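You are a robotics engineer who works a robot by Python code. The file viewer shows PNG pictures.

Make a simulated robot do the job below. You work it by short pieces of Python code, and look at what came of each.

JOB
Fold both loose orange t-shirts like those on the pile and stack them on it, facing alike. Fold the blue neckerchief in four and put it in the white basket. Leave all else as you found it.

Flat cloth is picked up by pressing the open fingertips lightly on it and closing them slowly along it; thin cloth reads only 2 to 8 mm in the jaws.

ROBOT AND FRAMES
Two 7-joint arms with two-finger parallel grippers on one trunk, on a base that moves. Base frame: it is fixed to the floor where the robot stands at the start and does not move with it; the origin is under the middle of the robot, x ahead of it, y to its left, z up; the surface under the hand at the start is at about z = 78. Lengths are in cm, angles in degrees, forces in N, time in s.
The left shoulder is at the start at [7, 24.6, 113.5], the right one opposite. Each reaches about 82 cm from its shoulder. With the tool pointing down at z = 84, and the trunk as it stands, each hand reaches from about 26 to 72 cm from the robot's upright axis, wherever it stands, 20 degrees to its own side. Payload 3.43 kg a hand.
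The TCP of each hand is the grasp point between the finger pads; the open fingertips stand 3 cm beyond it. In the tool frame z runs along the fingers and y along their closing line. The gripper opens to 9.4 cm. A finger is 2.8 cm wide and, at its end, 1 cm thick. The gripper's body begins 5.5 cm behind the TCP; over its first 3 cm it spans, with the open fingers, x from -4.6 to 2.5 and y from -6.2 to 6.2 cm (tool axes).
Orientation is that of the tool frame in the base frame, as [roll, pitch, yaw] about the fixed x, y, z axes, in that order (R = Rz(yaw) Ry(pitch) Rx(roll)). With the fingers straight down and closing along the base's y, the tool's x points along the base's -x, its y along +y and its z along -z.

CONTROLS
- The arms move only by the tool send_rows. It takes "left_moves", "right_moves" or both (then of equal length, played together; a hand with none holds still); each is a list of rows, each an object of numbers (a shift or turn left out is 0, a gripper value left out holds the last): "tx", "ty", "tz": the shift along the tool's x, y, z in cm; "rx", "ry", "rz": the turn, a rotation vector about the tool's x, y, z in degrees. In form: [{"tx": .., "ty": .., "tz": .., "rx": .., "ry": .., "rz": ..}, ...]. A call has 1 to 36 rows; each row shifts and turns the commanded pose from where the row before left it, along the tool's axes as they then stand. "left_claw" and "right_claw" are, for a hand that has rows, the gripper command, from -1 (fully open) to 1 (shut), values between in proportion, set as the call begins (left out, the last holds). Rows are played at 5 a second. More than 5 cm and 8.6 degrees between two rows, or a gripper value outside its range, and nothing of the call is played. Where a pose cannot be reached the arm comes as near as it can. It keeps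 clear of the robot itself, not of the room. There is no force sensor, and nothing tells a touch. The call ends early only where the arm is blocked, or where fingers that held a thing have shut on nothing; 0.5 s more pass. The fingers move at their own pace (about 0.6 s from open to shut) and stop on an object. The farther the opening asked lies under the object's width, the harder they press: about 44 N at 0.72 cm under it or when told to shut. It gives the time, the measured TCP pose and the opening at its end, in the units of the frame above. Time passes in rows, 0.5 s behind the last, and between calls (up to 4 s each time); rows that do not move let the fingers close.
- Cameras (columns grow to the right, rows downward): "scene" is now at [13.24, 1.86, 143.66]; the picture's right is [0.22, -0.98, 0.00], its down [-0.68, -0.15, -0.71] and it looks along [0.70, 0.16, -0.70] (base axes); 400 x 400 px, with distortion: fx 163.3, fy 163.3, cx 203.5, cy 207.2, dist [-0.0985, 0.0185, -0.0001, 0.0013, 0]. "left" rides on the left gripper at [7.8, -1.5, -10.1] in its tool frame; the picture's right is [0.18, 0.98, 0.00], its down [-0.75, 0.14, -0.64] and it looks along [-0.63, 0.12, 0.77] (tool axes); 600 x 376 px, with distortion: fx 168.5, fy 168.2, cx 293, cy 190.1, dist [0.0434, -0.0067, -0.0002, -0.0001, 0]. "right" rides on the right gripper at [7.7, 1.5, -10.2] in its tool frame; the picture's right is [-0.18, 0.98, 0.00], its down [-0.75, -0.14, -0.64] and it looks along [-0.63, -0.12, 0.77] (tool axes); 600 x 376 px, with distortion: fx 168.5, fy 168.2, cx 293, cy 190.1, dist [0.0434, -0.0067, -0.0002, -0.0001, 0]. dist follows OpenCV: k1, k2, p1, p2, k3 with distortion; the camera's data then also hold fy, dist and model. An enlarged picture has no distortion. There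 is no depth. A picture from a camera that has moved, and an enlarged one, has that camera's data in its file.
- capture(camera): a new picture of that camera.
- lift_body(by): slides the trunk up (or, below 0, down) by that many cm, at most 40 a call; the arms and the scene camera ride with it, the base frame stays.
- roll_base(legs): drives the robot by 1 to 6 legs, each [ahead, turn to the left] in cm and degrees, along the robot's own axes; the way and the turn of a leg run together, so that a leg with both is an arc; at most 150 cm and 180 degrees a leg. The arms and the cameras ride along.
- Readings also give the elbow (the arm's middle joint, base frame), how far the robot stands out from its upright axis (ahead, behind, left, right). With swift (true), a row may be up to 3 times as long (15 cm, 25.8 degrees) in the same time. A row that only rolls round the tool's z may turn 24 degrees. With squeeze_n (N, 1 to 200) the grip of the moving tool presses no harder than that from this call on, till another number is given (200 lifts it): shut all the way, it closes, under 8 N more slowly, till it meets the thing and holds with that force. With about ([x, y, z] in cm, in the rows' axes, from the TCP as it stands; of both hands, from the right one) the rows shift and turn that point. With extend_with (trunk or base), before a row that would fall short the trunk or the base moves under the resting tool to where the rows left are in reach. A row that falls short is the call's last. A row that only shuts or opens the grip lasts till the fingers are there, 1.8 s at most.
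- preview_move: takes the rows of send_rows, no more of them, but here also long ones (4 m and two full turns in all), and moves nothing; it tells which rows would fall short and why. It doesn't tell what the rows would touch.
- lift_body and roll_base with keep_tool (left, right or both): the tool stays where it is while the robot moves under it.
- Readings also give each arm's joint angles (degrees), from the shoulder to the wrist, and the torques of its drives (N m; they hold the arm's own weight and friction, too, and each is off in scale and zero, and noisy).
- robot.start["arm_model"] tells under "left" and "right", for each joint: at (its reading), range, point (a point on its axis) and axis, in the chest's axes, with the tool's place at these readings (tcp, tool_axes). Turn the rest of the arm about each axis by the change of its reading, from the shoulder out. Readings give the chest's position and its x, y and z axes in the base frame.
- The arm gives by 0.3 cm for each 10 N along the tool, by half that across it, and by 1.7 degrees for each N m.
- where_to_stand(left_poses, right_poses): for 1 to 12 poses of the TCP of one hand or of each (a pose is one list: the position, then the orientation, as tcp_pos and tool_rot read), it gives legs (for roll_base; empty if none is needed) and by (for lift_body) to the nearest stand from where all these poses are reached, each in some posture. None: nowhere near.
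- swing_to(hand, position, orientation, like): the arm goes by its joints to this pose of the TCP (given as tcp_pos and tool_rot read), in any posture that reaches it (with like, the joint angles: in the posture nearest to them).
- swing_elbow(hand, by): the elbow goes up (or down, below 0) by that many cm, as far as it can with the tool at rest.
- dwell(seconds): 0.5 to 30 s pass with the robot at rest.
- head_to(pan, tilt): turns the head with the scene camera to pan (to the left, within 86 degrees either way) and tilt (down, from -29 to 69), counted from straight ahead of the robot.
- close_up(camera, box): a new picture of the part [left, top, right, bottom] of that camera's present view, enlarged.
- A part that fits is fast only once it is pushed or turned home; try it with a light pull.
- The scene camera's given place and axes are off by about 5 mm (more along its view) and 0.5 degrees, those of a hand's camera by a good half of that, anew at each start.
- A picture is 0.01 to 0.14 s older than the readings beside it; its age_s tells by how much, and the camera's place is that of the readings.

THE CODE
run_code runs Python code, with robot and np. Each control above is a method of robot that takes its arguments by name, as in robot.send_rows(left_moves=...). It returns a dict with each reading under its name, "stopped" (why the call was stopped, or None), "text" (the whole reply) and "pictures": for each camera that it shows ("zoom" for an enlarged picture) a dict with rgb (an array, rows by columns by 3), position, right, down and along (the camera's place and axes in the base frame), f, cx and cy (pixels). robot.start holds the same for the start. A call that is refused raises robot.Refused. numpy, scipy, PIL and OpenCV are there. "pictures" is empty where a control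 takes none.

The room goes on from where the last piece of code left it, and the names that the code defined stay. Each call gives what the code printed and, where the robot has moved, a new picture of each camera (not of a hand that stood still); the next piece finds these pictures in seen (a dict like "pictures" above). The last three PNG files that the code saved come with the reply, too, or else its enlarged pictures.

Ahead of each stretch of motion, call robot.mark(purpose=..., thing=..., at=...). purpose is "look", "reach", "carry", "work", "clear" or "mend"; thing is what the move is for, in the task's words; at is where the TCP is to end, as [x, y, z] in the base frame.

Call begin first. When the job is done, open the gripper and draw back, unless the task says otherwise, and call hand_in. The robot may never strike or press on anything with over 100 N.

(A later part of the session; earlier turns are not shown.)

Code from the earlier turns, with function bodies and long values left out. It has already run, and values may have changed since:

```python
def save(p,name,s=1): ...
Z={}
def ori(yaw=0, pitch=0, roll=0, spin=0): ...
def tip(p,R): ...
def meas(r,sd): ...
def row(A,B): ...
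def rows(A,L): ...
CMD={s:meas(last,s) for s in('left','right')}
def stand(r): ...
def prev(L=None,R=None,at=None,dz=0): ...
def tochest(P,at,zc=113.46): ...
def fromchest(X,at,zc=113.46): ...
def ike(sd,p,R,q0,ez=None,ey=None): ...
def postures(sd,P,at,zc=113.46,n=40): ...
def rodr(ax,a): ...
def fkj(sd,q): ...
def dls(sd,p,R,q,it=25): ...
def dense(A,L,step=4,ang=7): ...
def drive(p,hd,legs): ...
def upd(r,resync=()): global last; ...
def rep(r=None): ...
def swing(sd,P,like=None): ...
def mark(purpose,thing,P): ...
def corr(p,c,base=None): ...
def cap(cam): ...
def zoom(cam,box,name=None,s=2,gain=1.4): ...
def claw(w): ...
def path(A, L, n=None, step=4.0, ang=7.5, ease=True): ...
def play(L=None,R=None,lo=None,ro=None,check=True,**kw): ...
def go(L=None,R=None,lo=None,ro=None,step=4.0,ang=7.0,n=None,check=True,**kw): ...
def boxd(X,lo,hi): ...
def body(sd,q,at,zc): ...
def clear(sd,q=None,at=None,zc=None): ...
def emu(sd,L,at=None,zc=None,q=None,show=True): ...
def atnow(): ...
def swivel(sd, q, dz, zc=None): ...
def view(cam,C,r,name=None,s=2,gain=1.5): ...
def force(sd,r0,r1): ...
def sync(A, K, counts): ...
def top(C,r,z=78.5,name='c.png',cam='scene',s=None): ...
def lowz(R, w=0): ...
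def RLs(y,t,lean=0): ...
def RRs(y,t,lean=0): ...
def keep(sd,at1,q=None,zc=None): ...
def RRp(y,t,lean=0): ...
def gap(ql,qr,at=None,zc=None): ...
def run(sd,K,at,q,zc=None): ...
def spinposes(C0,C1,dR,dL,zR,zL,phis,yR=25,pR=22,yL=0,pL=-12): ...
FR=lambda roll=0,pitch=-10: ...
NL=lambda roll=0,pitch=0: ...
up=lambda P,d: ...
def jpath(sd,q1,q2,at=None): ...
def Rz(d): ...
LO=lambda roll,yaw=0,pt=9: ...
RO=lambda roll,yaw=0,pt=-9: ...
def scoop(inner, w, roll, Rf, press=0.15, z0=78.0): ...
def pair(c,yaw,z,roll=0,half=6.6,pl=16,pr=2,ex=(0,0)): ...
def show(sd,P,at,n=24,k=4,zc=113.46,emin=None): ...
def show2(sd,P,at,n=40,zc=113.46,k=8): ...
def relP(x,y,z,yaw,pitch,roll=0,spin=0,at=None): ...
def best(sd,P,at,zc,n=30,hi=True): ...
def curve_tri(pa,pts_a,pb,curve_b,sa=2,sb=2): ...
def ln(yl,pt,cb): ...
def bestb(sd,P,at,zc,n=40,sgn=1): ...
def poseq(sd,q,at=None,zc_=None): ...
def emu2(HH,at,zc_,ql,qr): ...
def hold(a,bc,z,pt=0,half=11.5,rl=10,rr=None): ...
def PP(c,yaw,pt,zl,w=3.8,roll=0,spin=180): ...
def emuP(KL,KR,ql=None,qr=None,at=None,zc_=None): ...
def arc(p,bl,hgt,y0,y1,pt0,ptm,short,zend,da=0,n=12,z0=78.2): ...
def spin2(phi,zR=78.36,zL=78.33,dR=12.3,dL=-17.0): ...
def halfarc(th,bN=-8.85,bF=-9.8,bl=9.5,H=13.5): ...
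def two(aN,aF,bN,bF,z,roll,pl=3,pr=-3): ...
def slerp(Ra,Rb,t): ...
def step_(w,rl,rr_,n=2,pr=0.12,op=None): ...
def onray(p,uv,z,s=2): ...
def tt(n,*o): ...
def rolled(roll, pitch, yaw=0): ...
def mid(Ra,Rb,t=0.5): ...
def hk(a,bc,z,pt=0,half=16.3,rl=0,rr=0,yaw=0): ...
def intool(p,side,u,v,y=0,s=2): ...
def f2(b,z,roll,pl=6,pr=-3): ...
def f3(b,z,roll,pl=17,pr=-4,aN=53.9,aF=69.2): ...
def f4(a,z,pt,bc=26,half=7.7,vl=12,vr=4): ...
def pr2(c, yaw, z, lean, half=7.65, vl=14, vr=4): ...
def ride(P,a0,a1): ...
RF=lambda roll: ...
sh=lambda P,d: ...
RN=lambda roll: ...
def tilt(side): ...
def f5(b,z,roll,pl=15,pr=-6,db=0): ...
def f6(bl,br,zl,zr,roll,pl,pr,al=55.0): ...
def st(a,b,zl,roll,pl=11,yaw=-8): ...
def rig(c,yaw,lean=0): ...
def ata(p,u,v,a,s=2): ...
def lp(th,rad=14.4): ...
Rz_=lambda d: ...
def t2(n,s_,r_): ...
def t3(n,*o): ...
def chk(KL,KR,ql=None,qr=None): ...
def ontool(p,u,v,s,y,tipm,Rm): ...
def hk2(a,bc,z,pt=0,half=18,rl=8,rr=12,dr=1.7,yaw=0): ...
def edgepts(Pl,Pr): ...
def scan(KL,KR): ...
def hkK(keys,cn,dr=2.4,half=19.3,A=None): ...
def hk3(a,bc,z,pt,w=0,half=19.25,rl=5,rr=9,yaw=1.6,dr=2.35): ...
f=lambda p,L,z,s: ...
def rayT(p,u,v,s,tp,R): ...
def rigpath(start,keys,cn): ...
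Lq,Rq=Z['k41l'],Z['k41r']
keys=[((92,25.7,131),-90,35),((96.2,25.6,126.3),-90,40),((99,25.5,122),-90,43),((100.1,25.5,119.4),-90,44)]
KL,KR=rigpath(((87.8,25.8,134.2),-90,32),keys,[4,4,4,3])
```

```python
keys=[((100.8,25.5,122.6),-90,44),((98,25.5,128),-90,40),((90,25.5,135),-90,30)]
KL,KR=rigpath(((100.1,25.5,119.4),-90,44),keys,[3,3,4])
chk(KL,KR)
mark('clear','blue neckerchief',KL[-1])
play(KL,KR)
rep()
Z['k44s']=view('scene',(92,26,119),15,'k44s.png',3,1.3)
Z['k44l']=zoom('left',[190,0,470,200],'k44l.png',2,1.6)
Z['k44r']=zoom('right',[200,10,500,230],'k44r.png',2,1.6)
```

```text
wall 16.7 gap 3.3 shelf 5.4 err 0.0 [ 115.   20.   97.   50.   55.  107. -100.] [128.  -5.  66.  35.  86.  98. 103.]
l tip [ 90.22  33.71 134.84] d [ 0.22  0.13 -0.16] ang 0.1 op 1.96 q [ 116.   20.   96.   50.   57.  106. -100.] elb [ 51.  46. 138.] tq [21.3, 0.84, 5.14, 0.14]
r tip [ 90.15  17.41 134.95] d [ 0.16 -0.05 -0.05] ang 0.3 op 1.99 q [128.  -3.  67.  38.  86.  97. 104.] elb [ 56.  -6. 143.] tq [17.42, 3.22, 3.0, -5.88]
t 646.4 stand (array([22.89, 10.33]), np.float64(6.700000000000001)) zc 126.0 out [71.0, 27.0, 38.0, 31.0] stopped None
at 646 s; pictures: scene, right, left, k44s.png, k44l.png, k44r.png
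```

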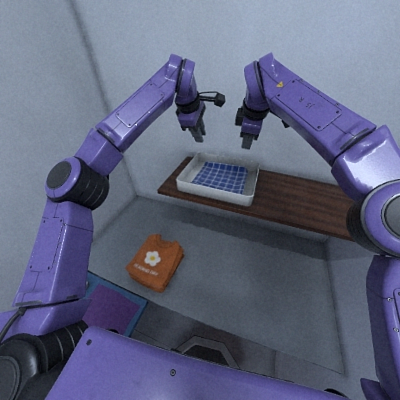

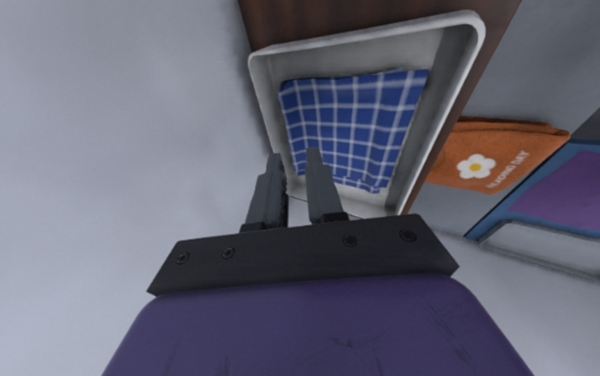

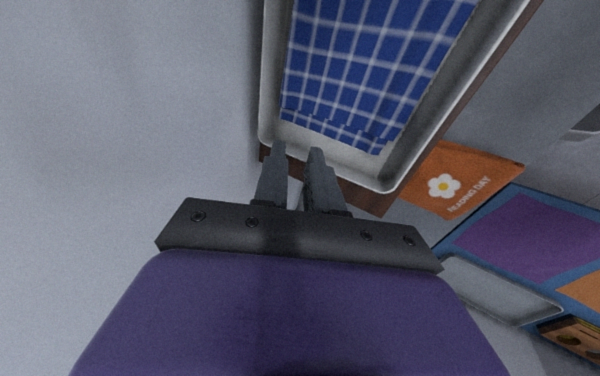

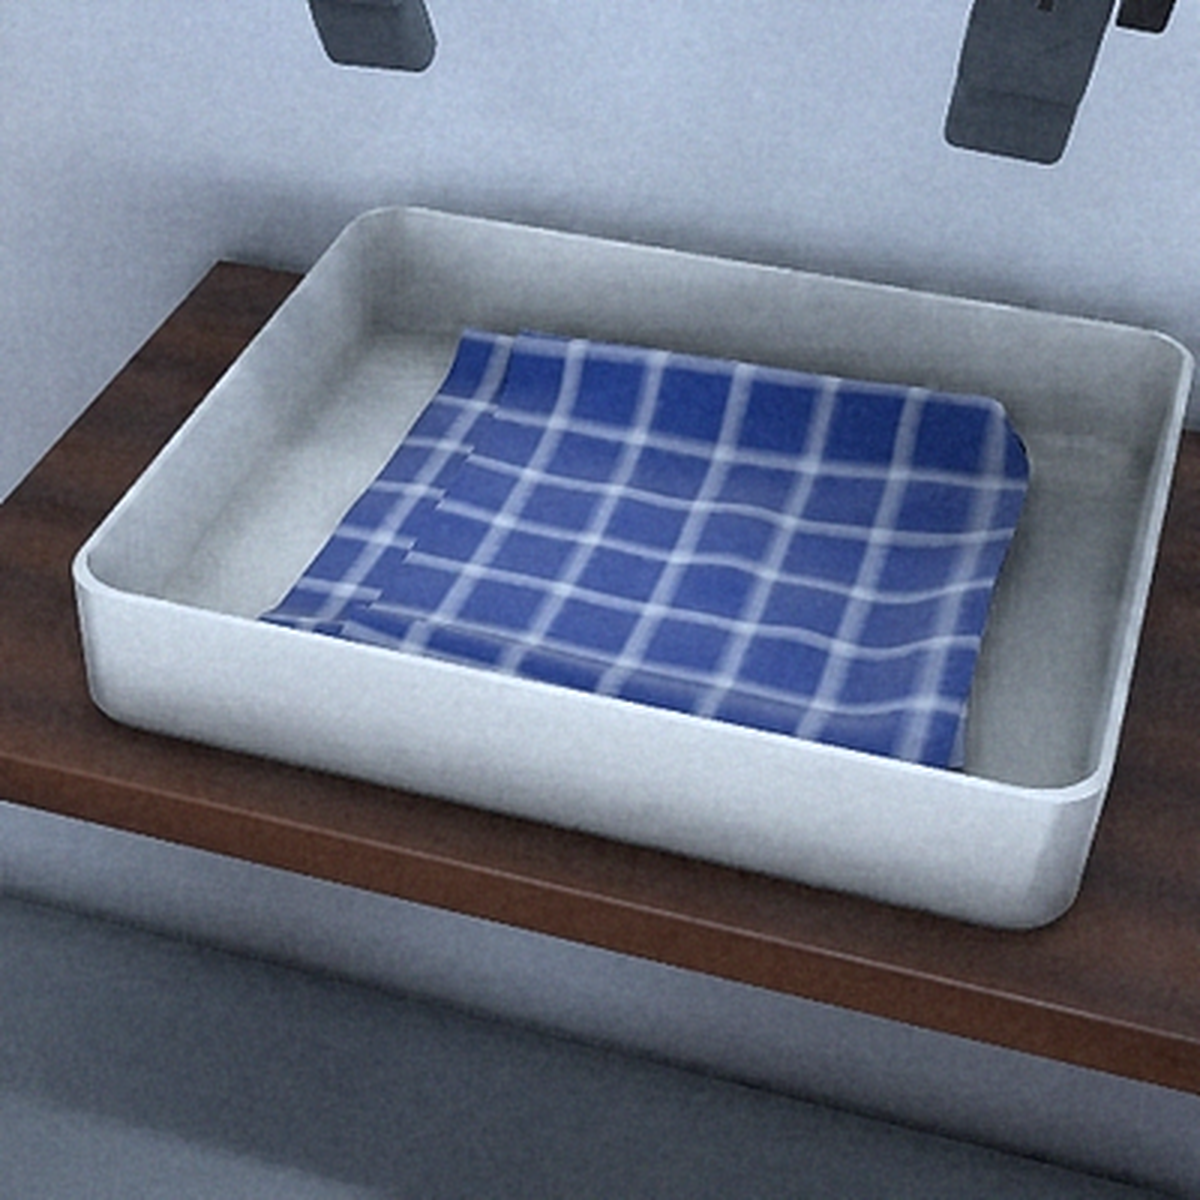

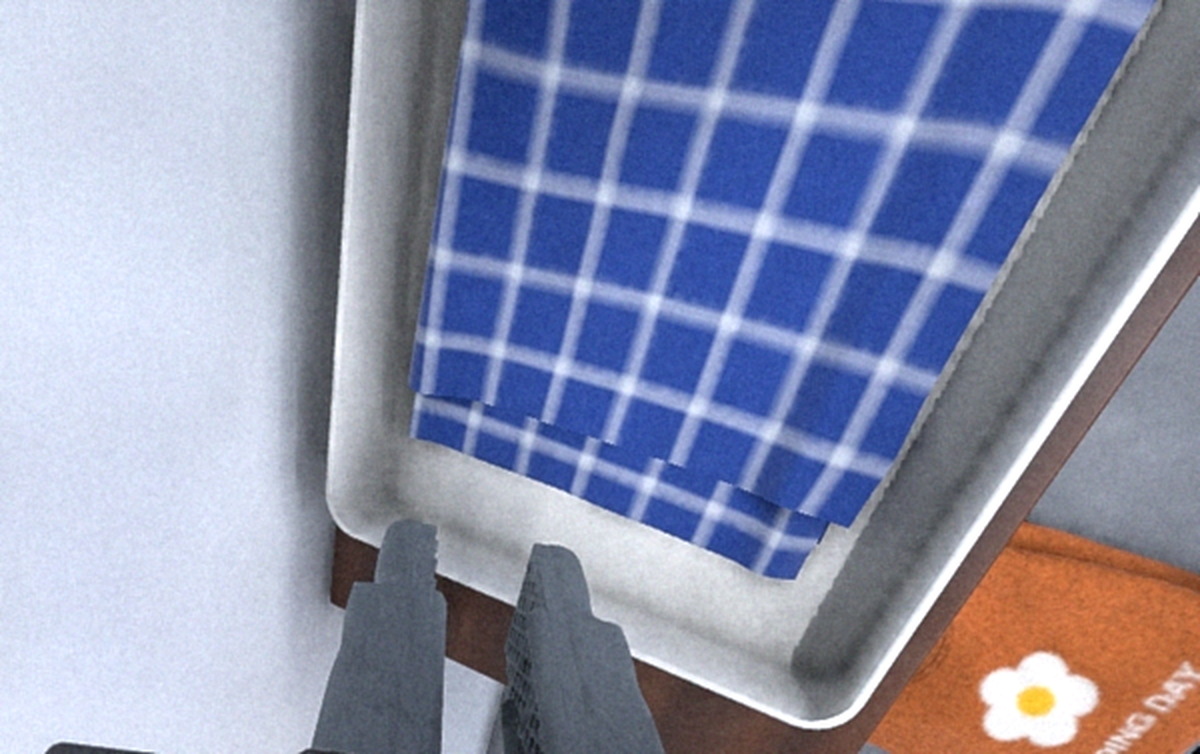

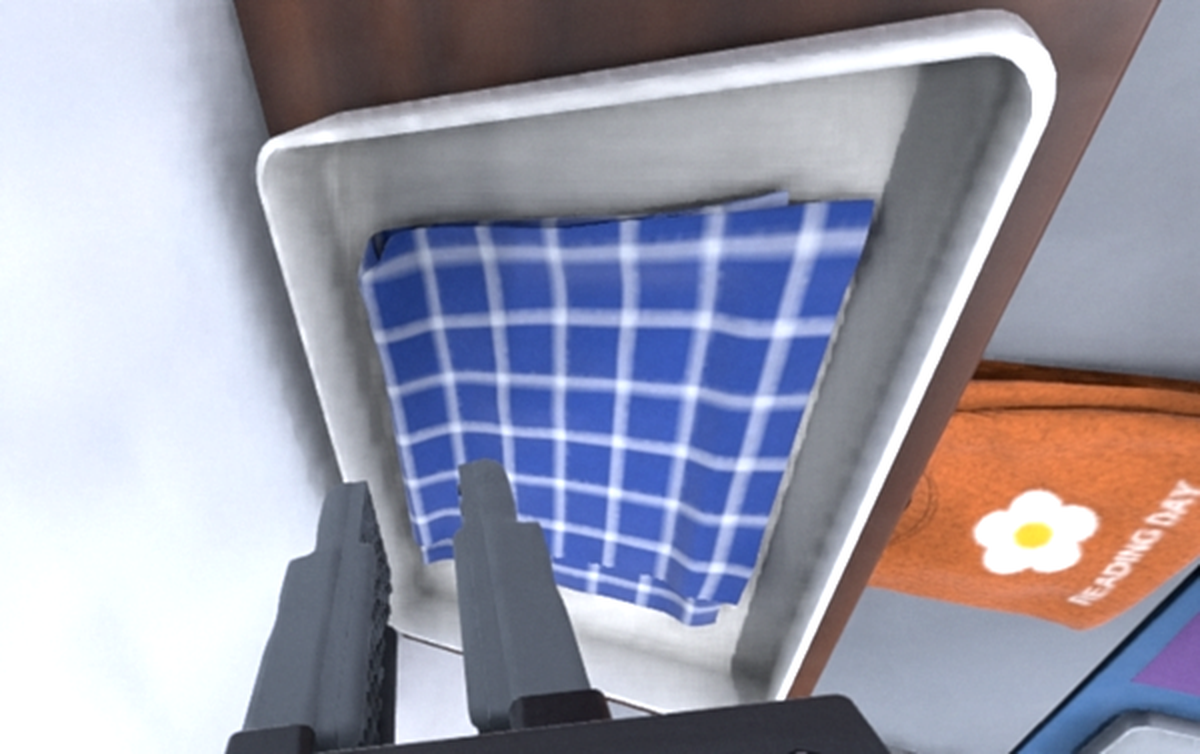

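```python
S,Lq,Rq=Z['k44s'],Z['k44l'],Z['k44r']
t3('far left inner',(S,463,331,3),(Lq,410,436,2),(Rq,426,562,2))
t3('far left outer',(S,521,331,3),(Lq,410,387,2))
t3('ridge s1',(S,580,343,3),(Lq,432,338,2),(Rq,420,520,2))
t3('ridge s3',(S,745,372,3),(Lq,458,162,2),(Rq,404,441,2))
t3('ridge s4',(S,830,386,3),(Lq,474,52,2),(Rq,393,392,2))
t3('ridge s5',(S,916,397,3),(Rq,381,336,2))
t3('ridge right',(S,997,405,3),(Rq,368,272,2))
t3('row1 s5',(S,900,467,3),(Rq,436,322,2))
t3('row3 s5',(S,872,600,3),(Rq,558,318,2))
t3('row3 s6',(S,960,587,3),(Rq,552,255,2))
t3('row5 s5',(S,833,708,3),(Rq,706,320,2))
t3('near left outer',(Lq,848,528,2),(Rq,738,604,2))
t3('near left inner',(Lq,795,579,2),(Rq,714,624,2))
print('near right upper/lower',f(Rq,[(875,200),(788,192)],117.6,2))
print('rim',f(S,[(100,592),(1050,795),(410,207),(1160,332)],121.6,3))
```

```text
far left inner [102.4  35.9 118.4] [0.23 0.17 0.21]
far left outer [102.   33.6 119.2] [0.06 0.06]
ridge s1 [101.4  31.3 119.3] [0.21 0.24 0.23]
ridge s3 [101.2  25.4 119.5] [0.15 0.19 0.18]
ridge s4 [101.1  22.4 119.6] [0.17 0.2  0.21]
ridge s5 [101.4  19.5 119.6] [0.18 0.18]
ridge right [101.3  16.7 119.8] [0.36 0.36]
row1 s5 [ 98.9  19.4 118.4] [0.25 0.25]
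row3 s5 [ 93.   19.2 117.3] [0.04 0.04]
row3 s6 [ 92.9  16.5 118.4] [0.13 0.13]
row5 s5 [ 86.7  19.1 117.6] [0.03 0.03]
near left outer [ 82.6  33.8 117.9] [0.15 0.15]
near left inner [ 83.5  36.5 117.1] [0.2 0.2]
near right upper/lower [[82.24, 15.29], [84.8, 14.9]]
rim [[79.91, 39.17], [79.94, 12.72], [105.04, 38.91], [104.83, 12.52]]
at 646 s; pictures: none, as the robot has not moved
```

```python
S2=((90,25.5,135),-90,30)
keys=[((96,25.7,124.6),-90,42),((99.2,25.8,120.3),-90,45),((101.1,25.8,118.9),-90,45),((101.6,25.8,118.45),-90,45)]
KL,KR=rigpath(S2,keys,[4,3,3,2])
chk(KL,KR)
mark('work','blue neckerchief',KL[-1])
play(KL,KR,lo=0.4,ro=0.4)
rep()
Z['k45l']=zoom('left',[240,60,400,200],'k45l.png',2,2.0)
Z['k45r']=zoom('right',[240,100,400,220],'k45r.png',2,2.0)
Z['k45s']=view('scene',(97,26,119),12,'k45s.png',3,1.3)
```

```text
wall 16.7 gap 3.3 shelf 3.4 err 0.0 [ 93.  18. 101.  47.  50.  68. -85.] [107.  -5.  63.  35.  75.  63. 124.]
l tip [101.66  33.91 118.53] d [0.06 0.04 0.08] ang 0.2 op 0.38 q [ 92.  17. 103.  46.  50.  68. -85.] elb [ 55.  45. 128.] tq [22.41, 0.71, 4.28, 2.21]
r tip [101.64  17.73 118.5 ] d [ 0.03 -0.02  0.05] ang 0.3 op 0.4 q [108.  -4.  61.  37.  76.  62. 125.] elb [ 60.  -5. 133.] tq [19.86, 1.16, 3.33, -5.39]
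t 650.1 stand (array([22.89, 10.33]), np.float64(6.700000000000001)) zc 126.03 out [82.0, 27.0, 38.0, 31.0] stopped None
at 650 s; pictures: scene, right, left, k45l.png, k45r.png, k45s.png
```

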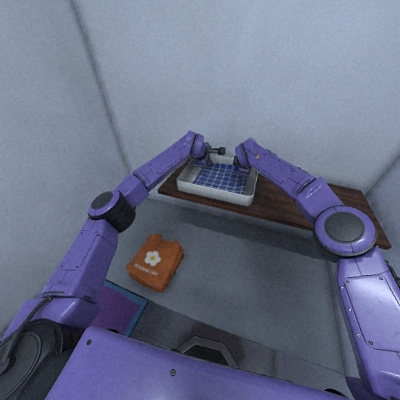

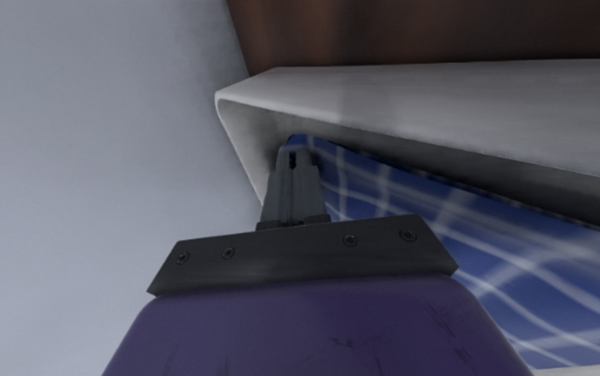

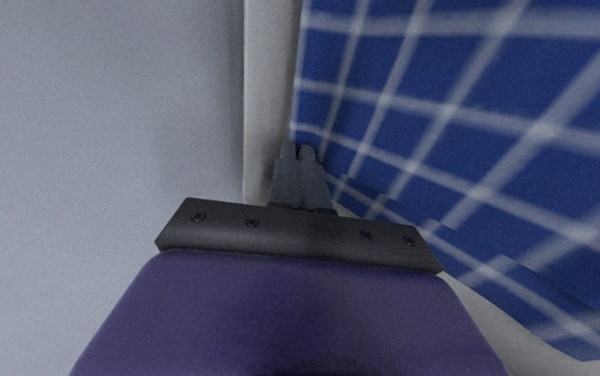

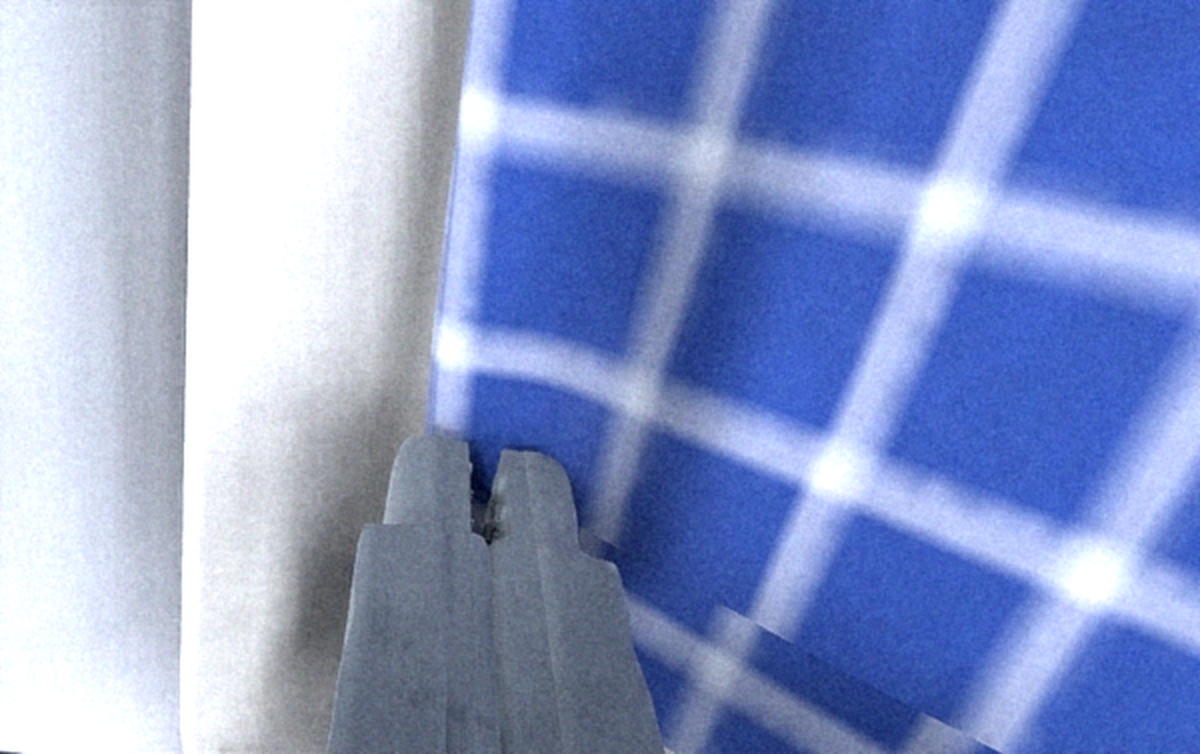

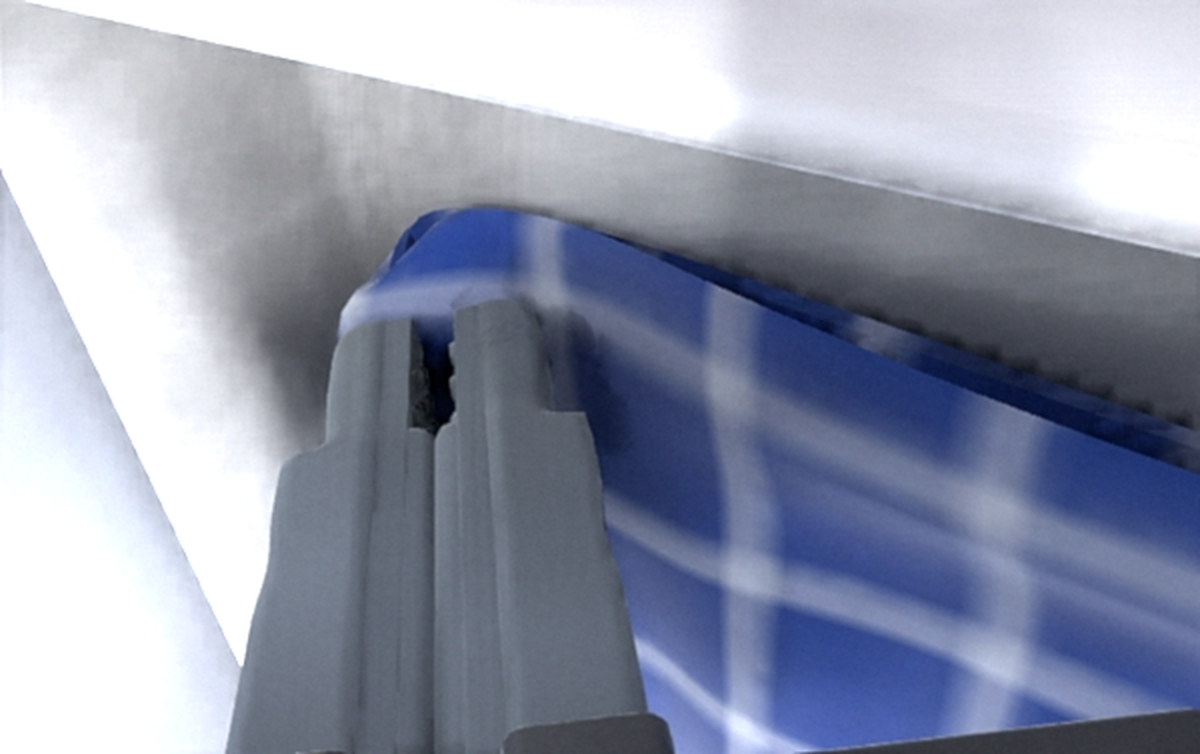

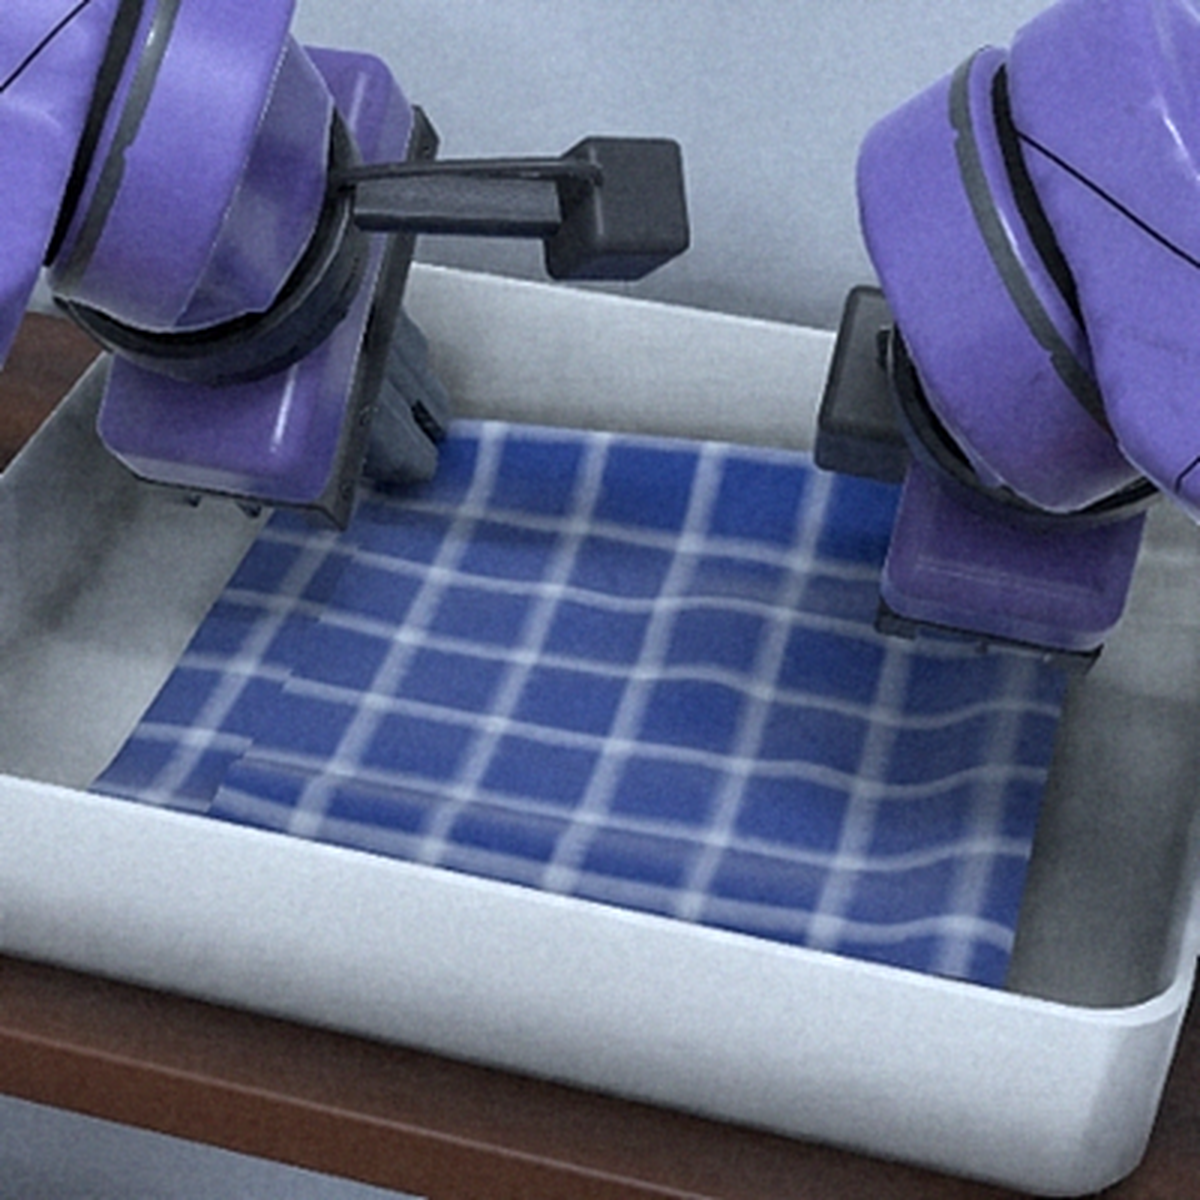

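```python
keys=[((101.1,25.8,121.5),-90,45),((97.5,25.8,127.5),-90,40),((87.5,25.8,137),-90,28)]
KL,KR=rigpath(((101.6,25.8,118.45),-90,45),keys,[3,3,5])
chk(KL,KR)
mark('clear','blue neckerchief',KL[-1])
play(KL[:5],KR[:5]); play(KL[5:],KR[5:],lo=7.0,ro=7.0)
rep()
Z['k46s']=view('scene',(92,26,119),15,'k46s.png',3,1.3)
Z['k46l']=zoom('left',[170,0,450,200],'k46l.png',2,1.6)
Z['k46r']=zoom('right',[180,10,480,230],'k46r.png',2,1.6)
```

```text
wall 16.7 gap 3.3 shelf 4.1 err 0.0 [ 119.   22.   96.   53.   56.  112. -102.] [131.  -5.  66.  36.  87. 102. 101.]
l tip [ 87.74  33.98 136.9 ] d [ 0.24  0.1  -0.1 ] ang 0.1 op 7.01 q [ 118.   21.   96.   52.   55.  113. -102.] elb [ 50.  47. 140.] tq [21.44, 0.75, 5.0, -0.71]
r tip [ 87.62  17.79 137.01] d [0.14 0.03 0.02] ang 0.4 op 6.99 q [131.  -4.  66.  37.  87. 103. 102.] elb [ 55.  -5. 144.] tq [16.88, 3.48, 2.58, -6.07]
t 654.5 stand (array([22.89, 10.33]), np.float64(6.700000000000001)) zc 125.98 out [71.0, 27.0, 39.0, 31.0] stopped None
at 655 s; pictures: scene, right, left, k46s.png, k46l.png, k46r.png
```

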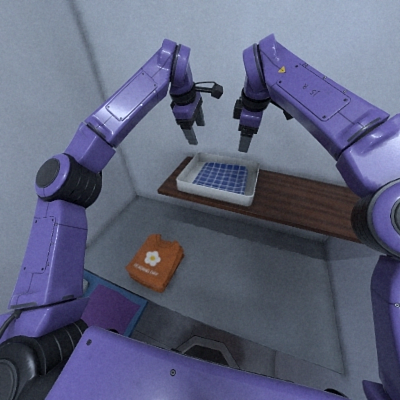

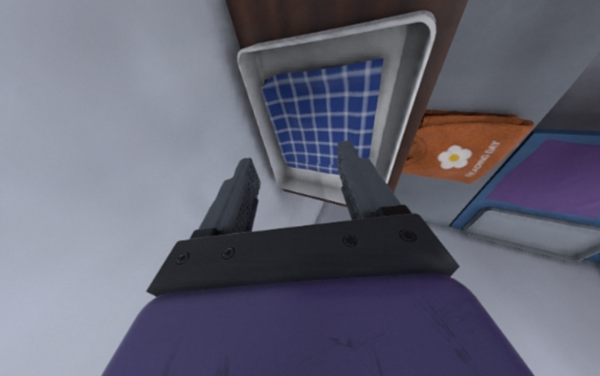

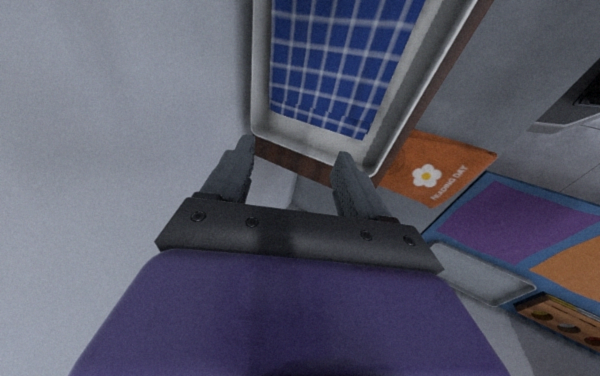

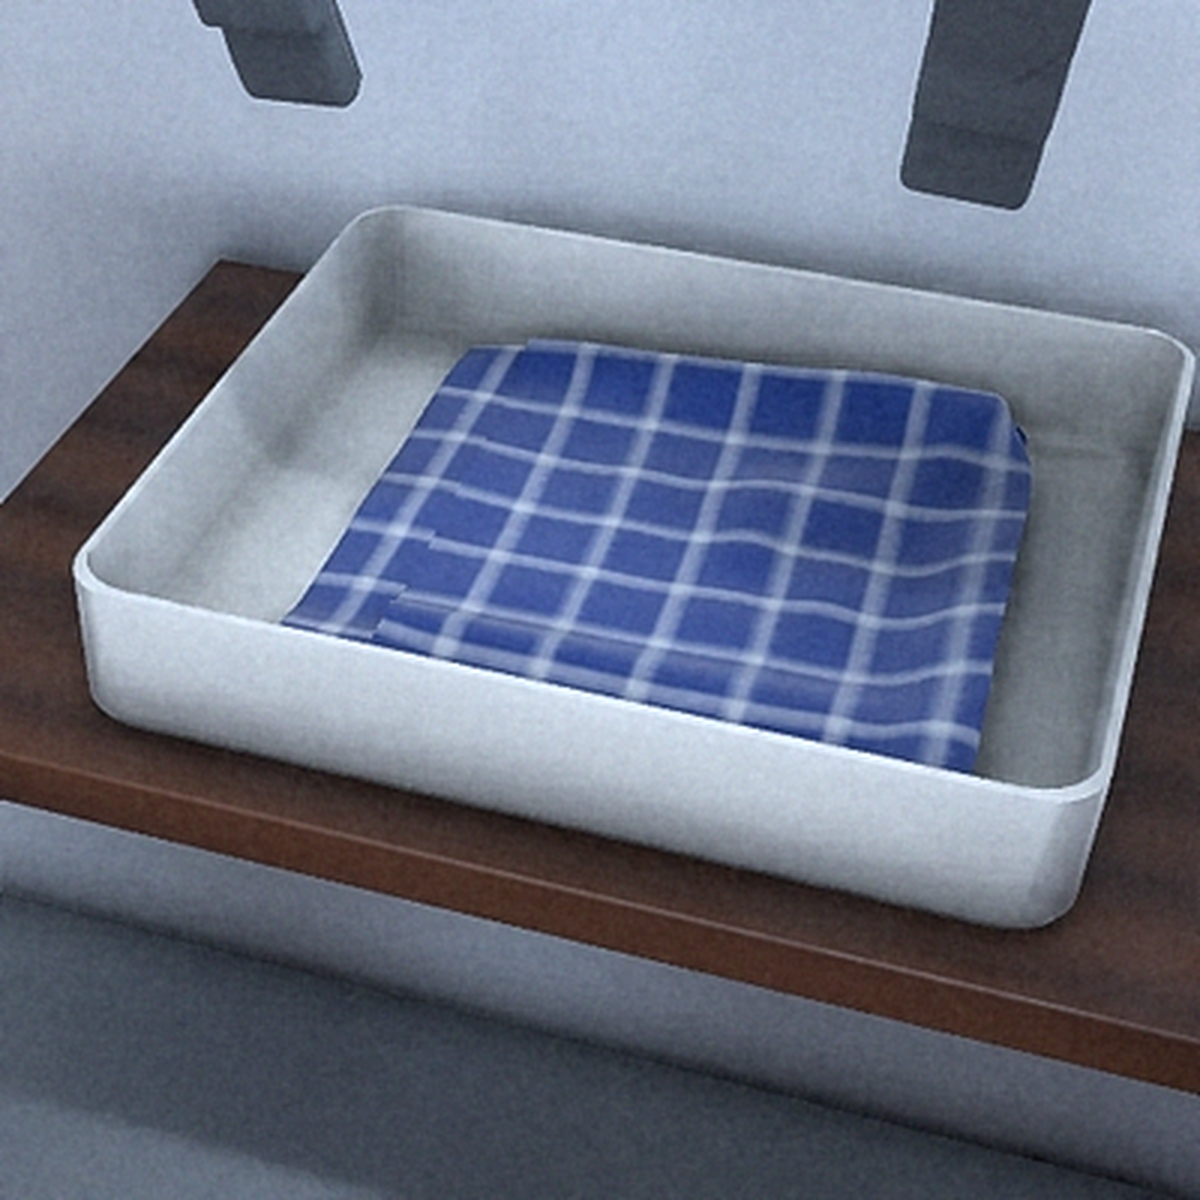

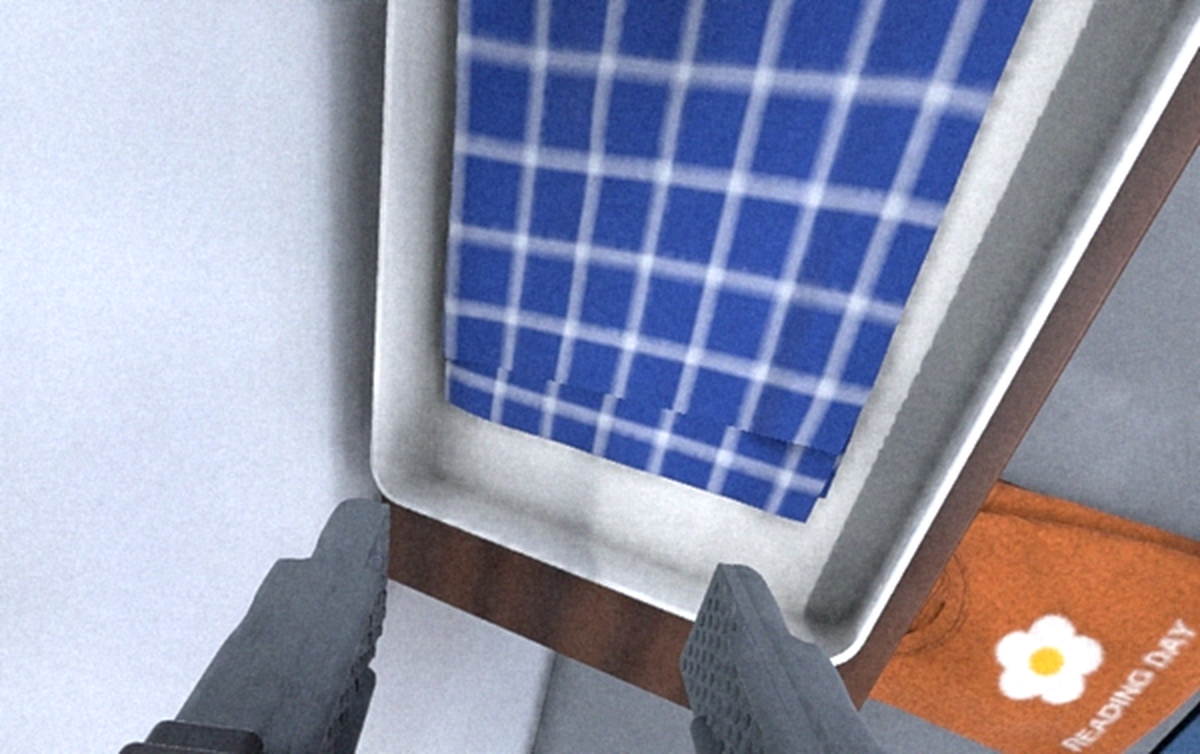

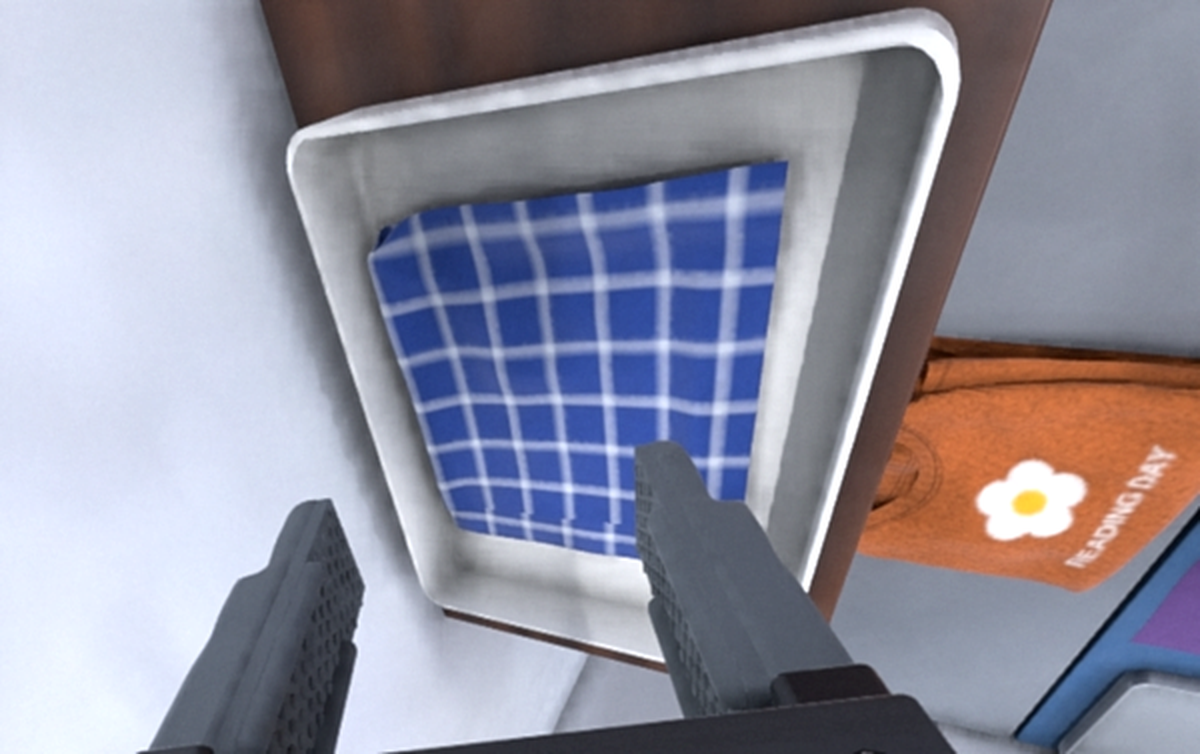

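```python
S,Lq,Rq=Z['k46s'],Z['k46l'],Z['k46r']
t3('far left',(S,470,349,3),(Lq,447,402,2),(Rq,457,526,2))
t3('ridge s3',(S,752,370,3),(Lq,460,145,2),(Rq,417,408,2))
t3('ridge right',(S,1000,400,3),(Rq,374,258,2))
print('near corners',f(Rq,[(788,161)],117.8,2),f(Lq,[(807,521),(826,497),(845,456)],117.6,2))
print('rim',f(S,[(100,592),(1050,795),(410,207),(1160,332)],121.6,3))
Z['k47s']=view('scene',(63,48,84),17,'k47s.png',3,1.7)
ps=cap('scene'); save(np.clip(ps['rgb']*1.4,0,255).astype(np.uint8),'end.png',2)
save(robot.start['pictures']['scene']['rgb'],'start.png',2)
```

```text
far left [103.5  35.9 117.1] [0.22 0.23 0.23]
ridge s3 [103.1  25.4 118.5] [0.19 0.2  0.22]
ridge right [103.2  16.9 118.9] [0.23 0.23]
near corners [[83.99, 14.57]] [[83.51, 35.8], [83.18, 34.6], [83.15, 32.83]]
rim [[79.9, 39.13], [79.93, 12.72], [104.96, 38.86], [104.76, 12.53]]
at 655 s; pictures: k47s.png, end.png, start.png
```

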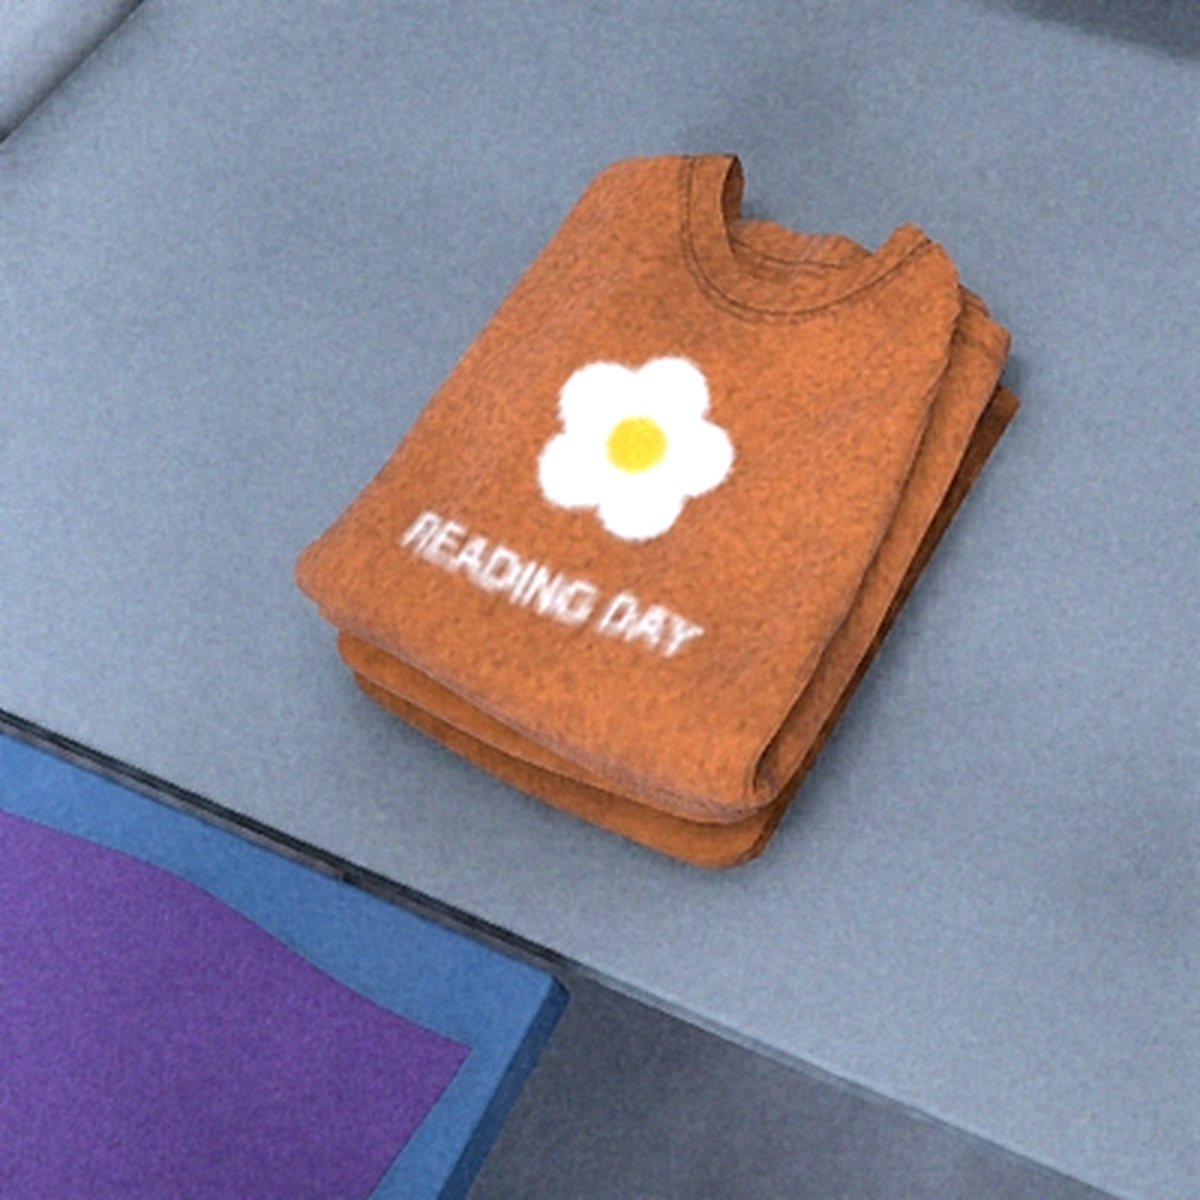

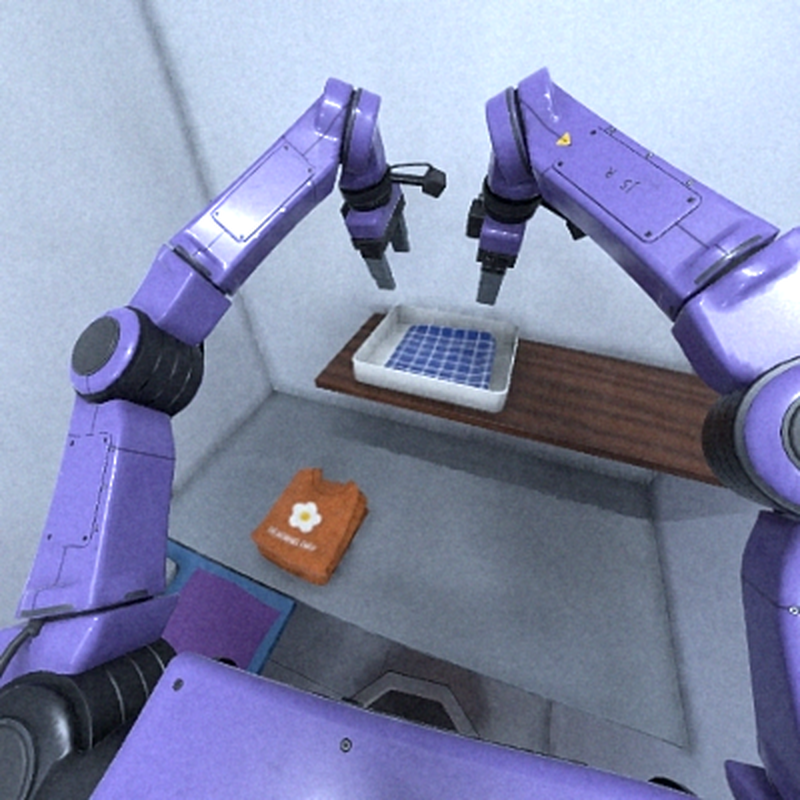

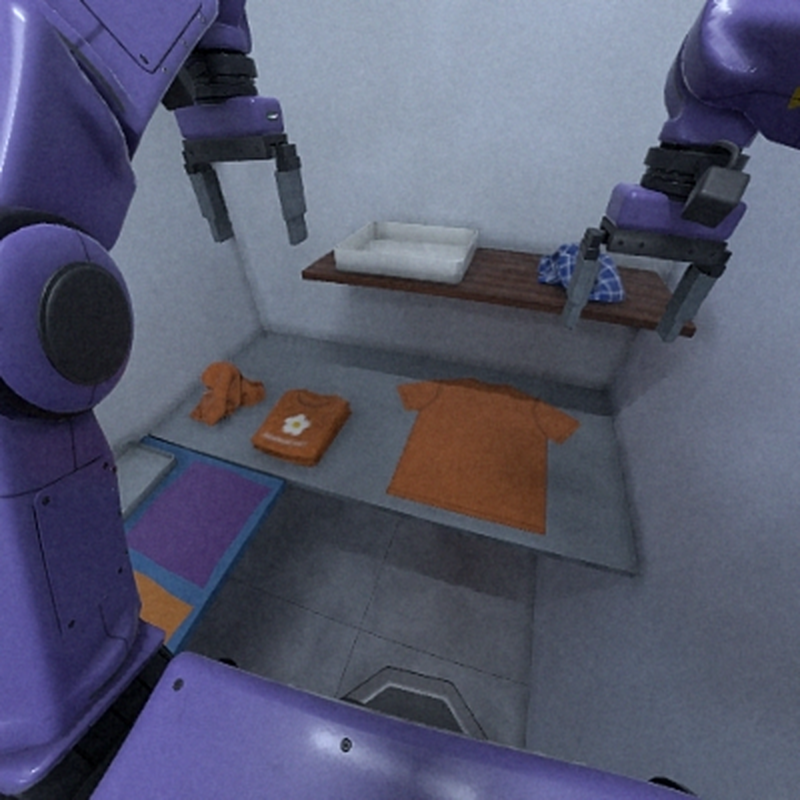

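Request:
hand_in()

```text
Handed in.
```

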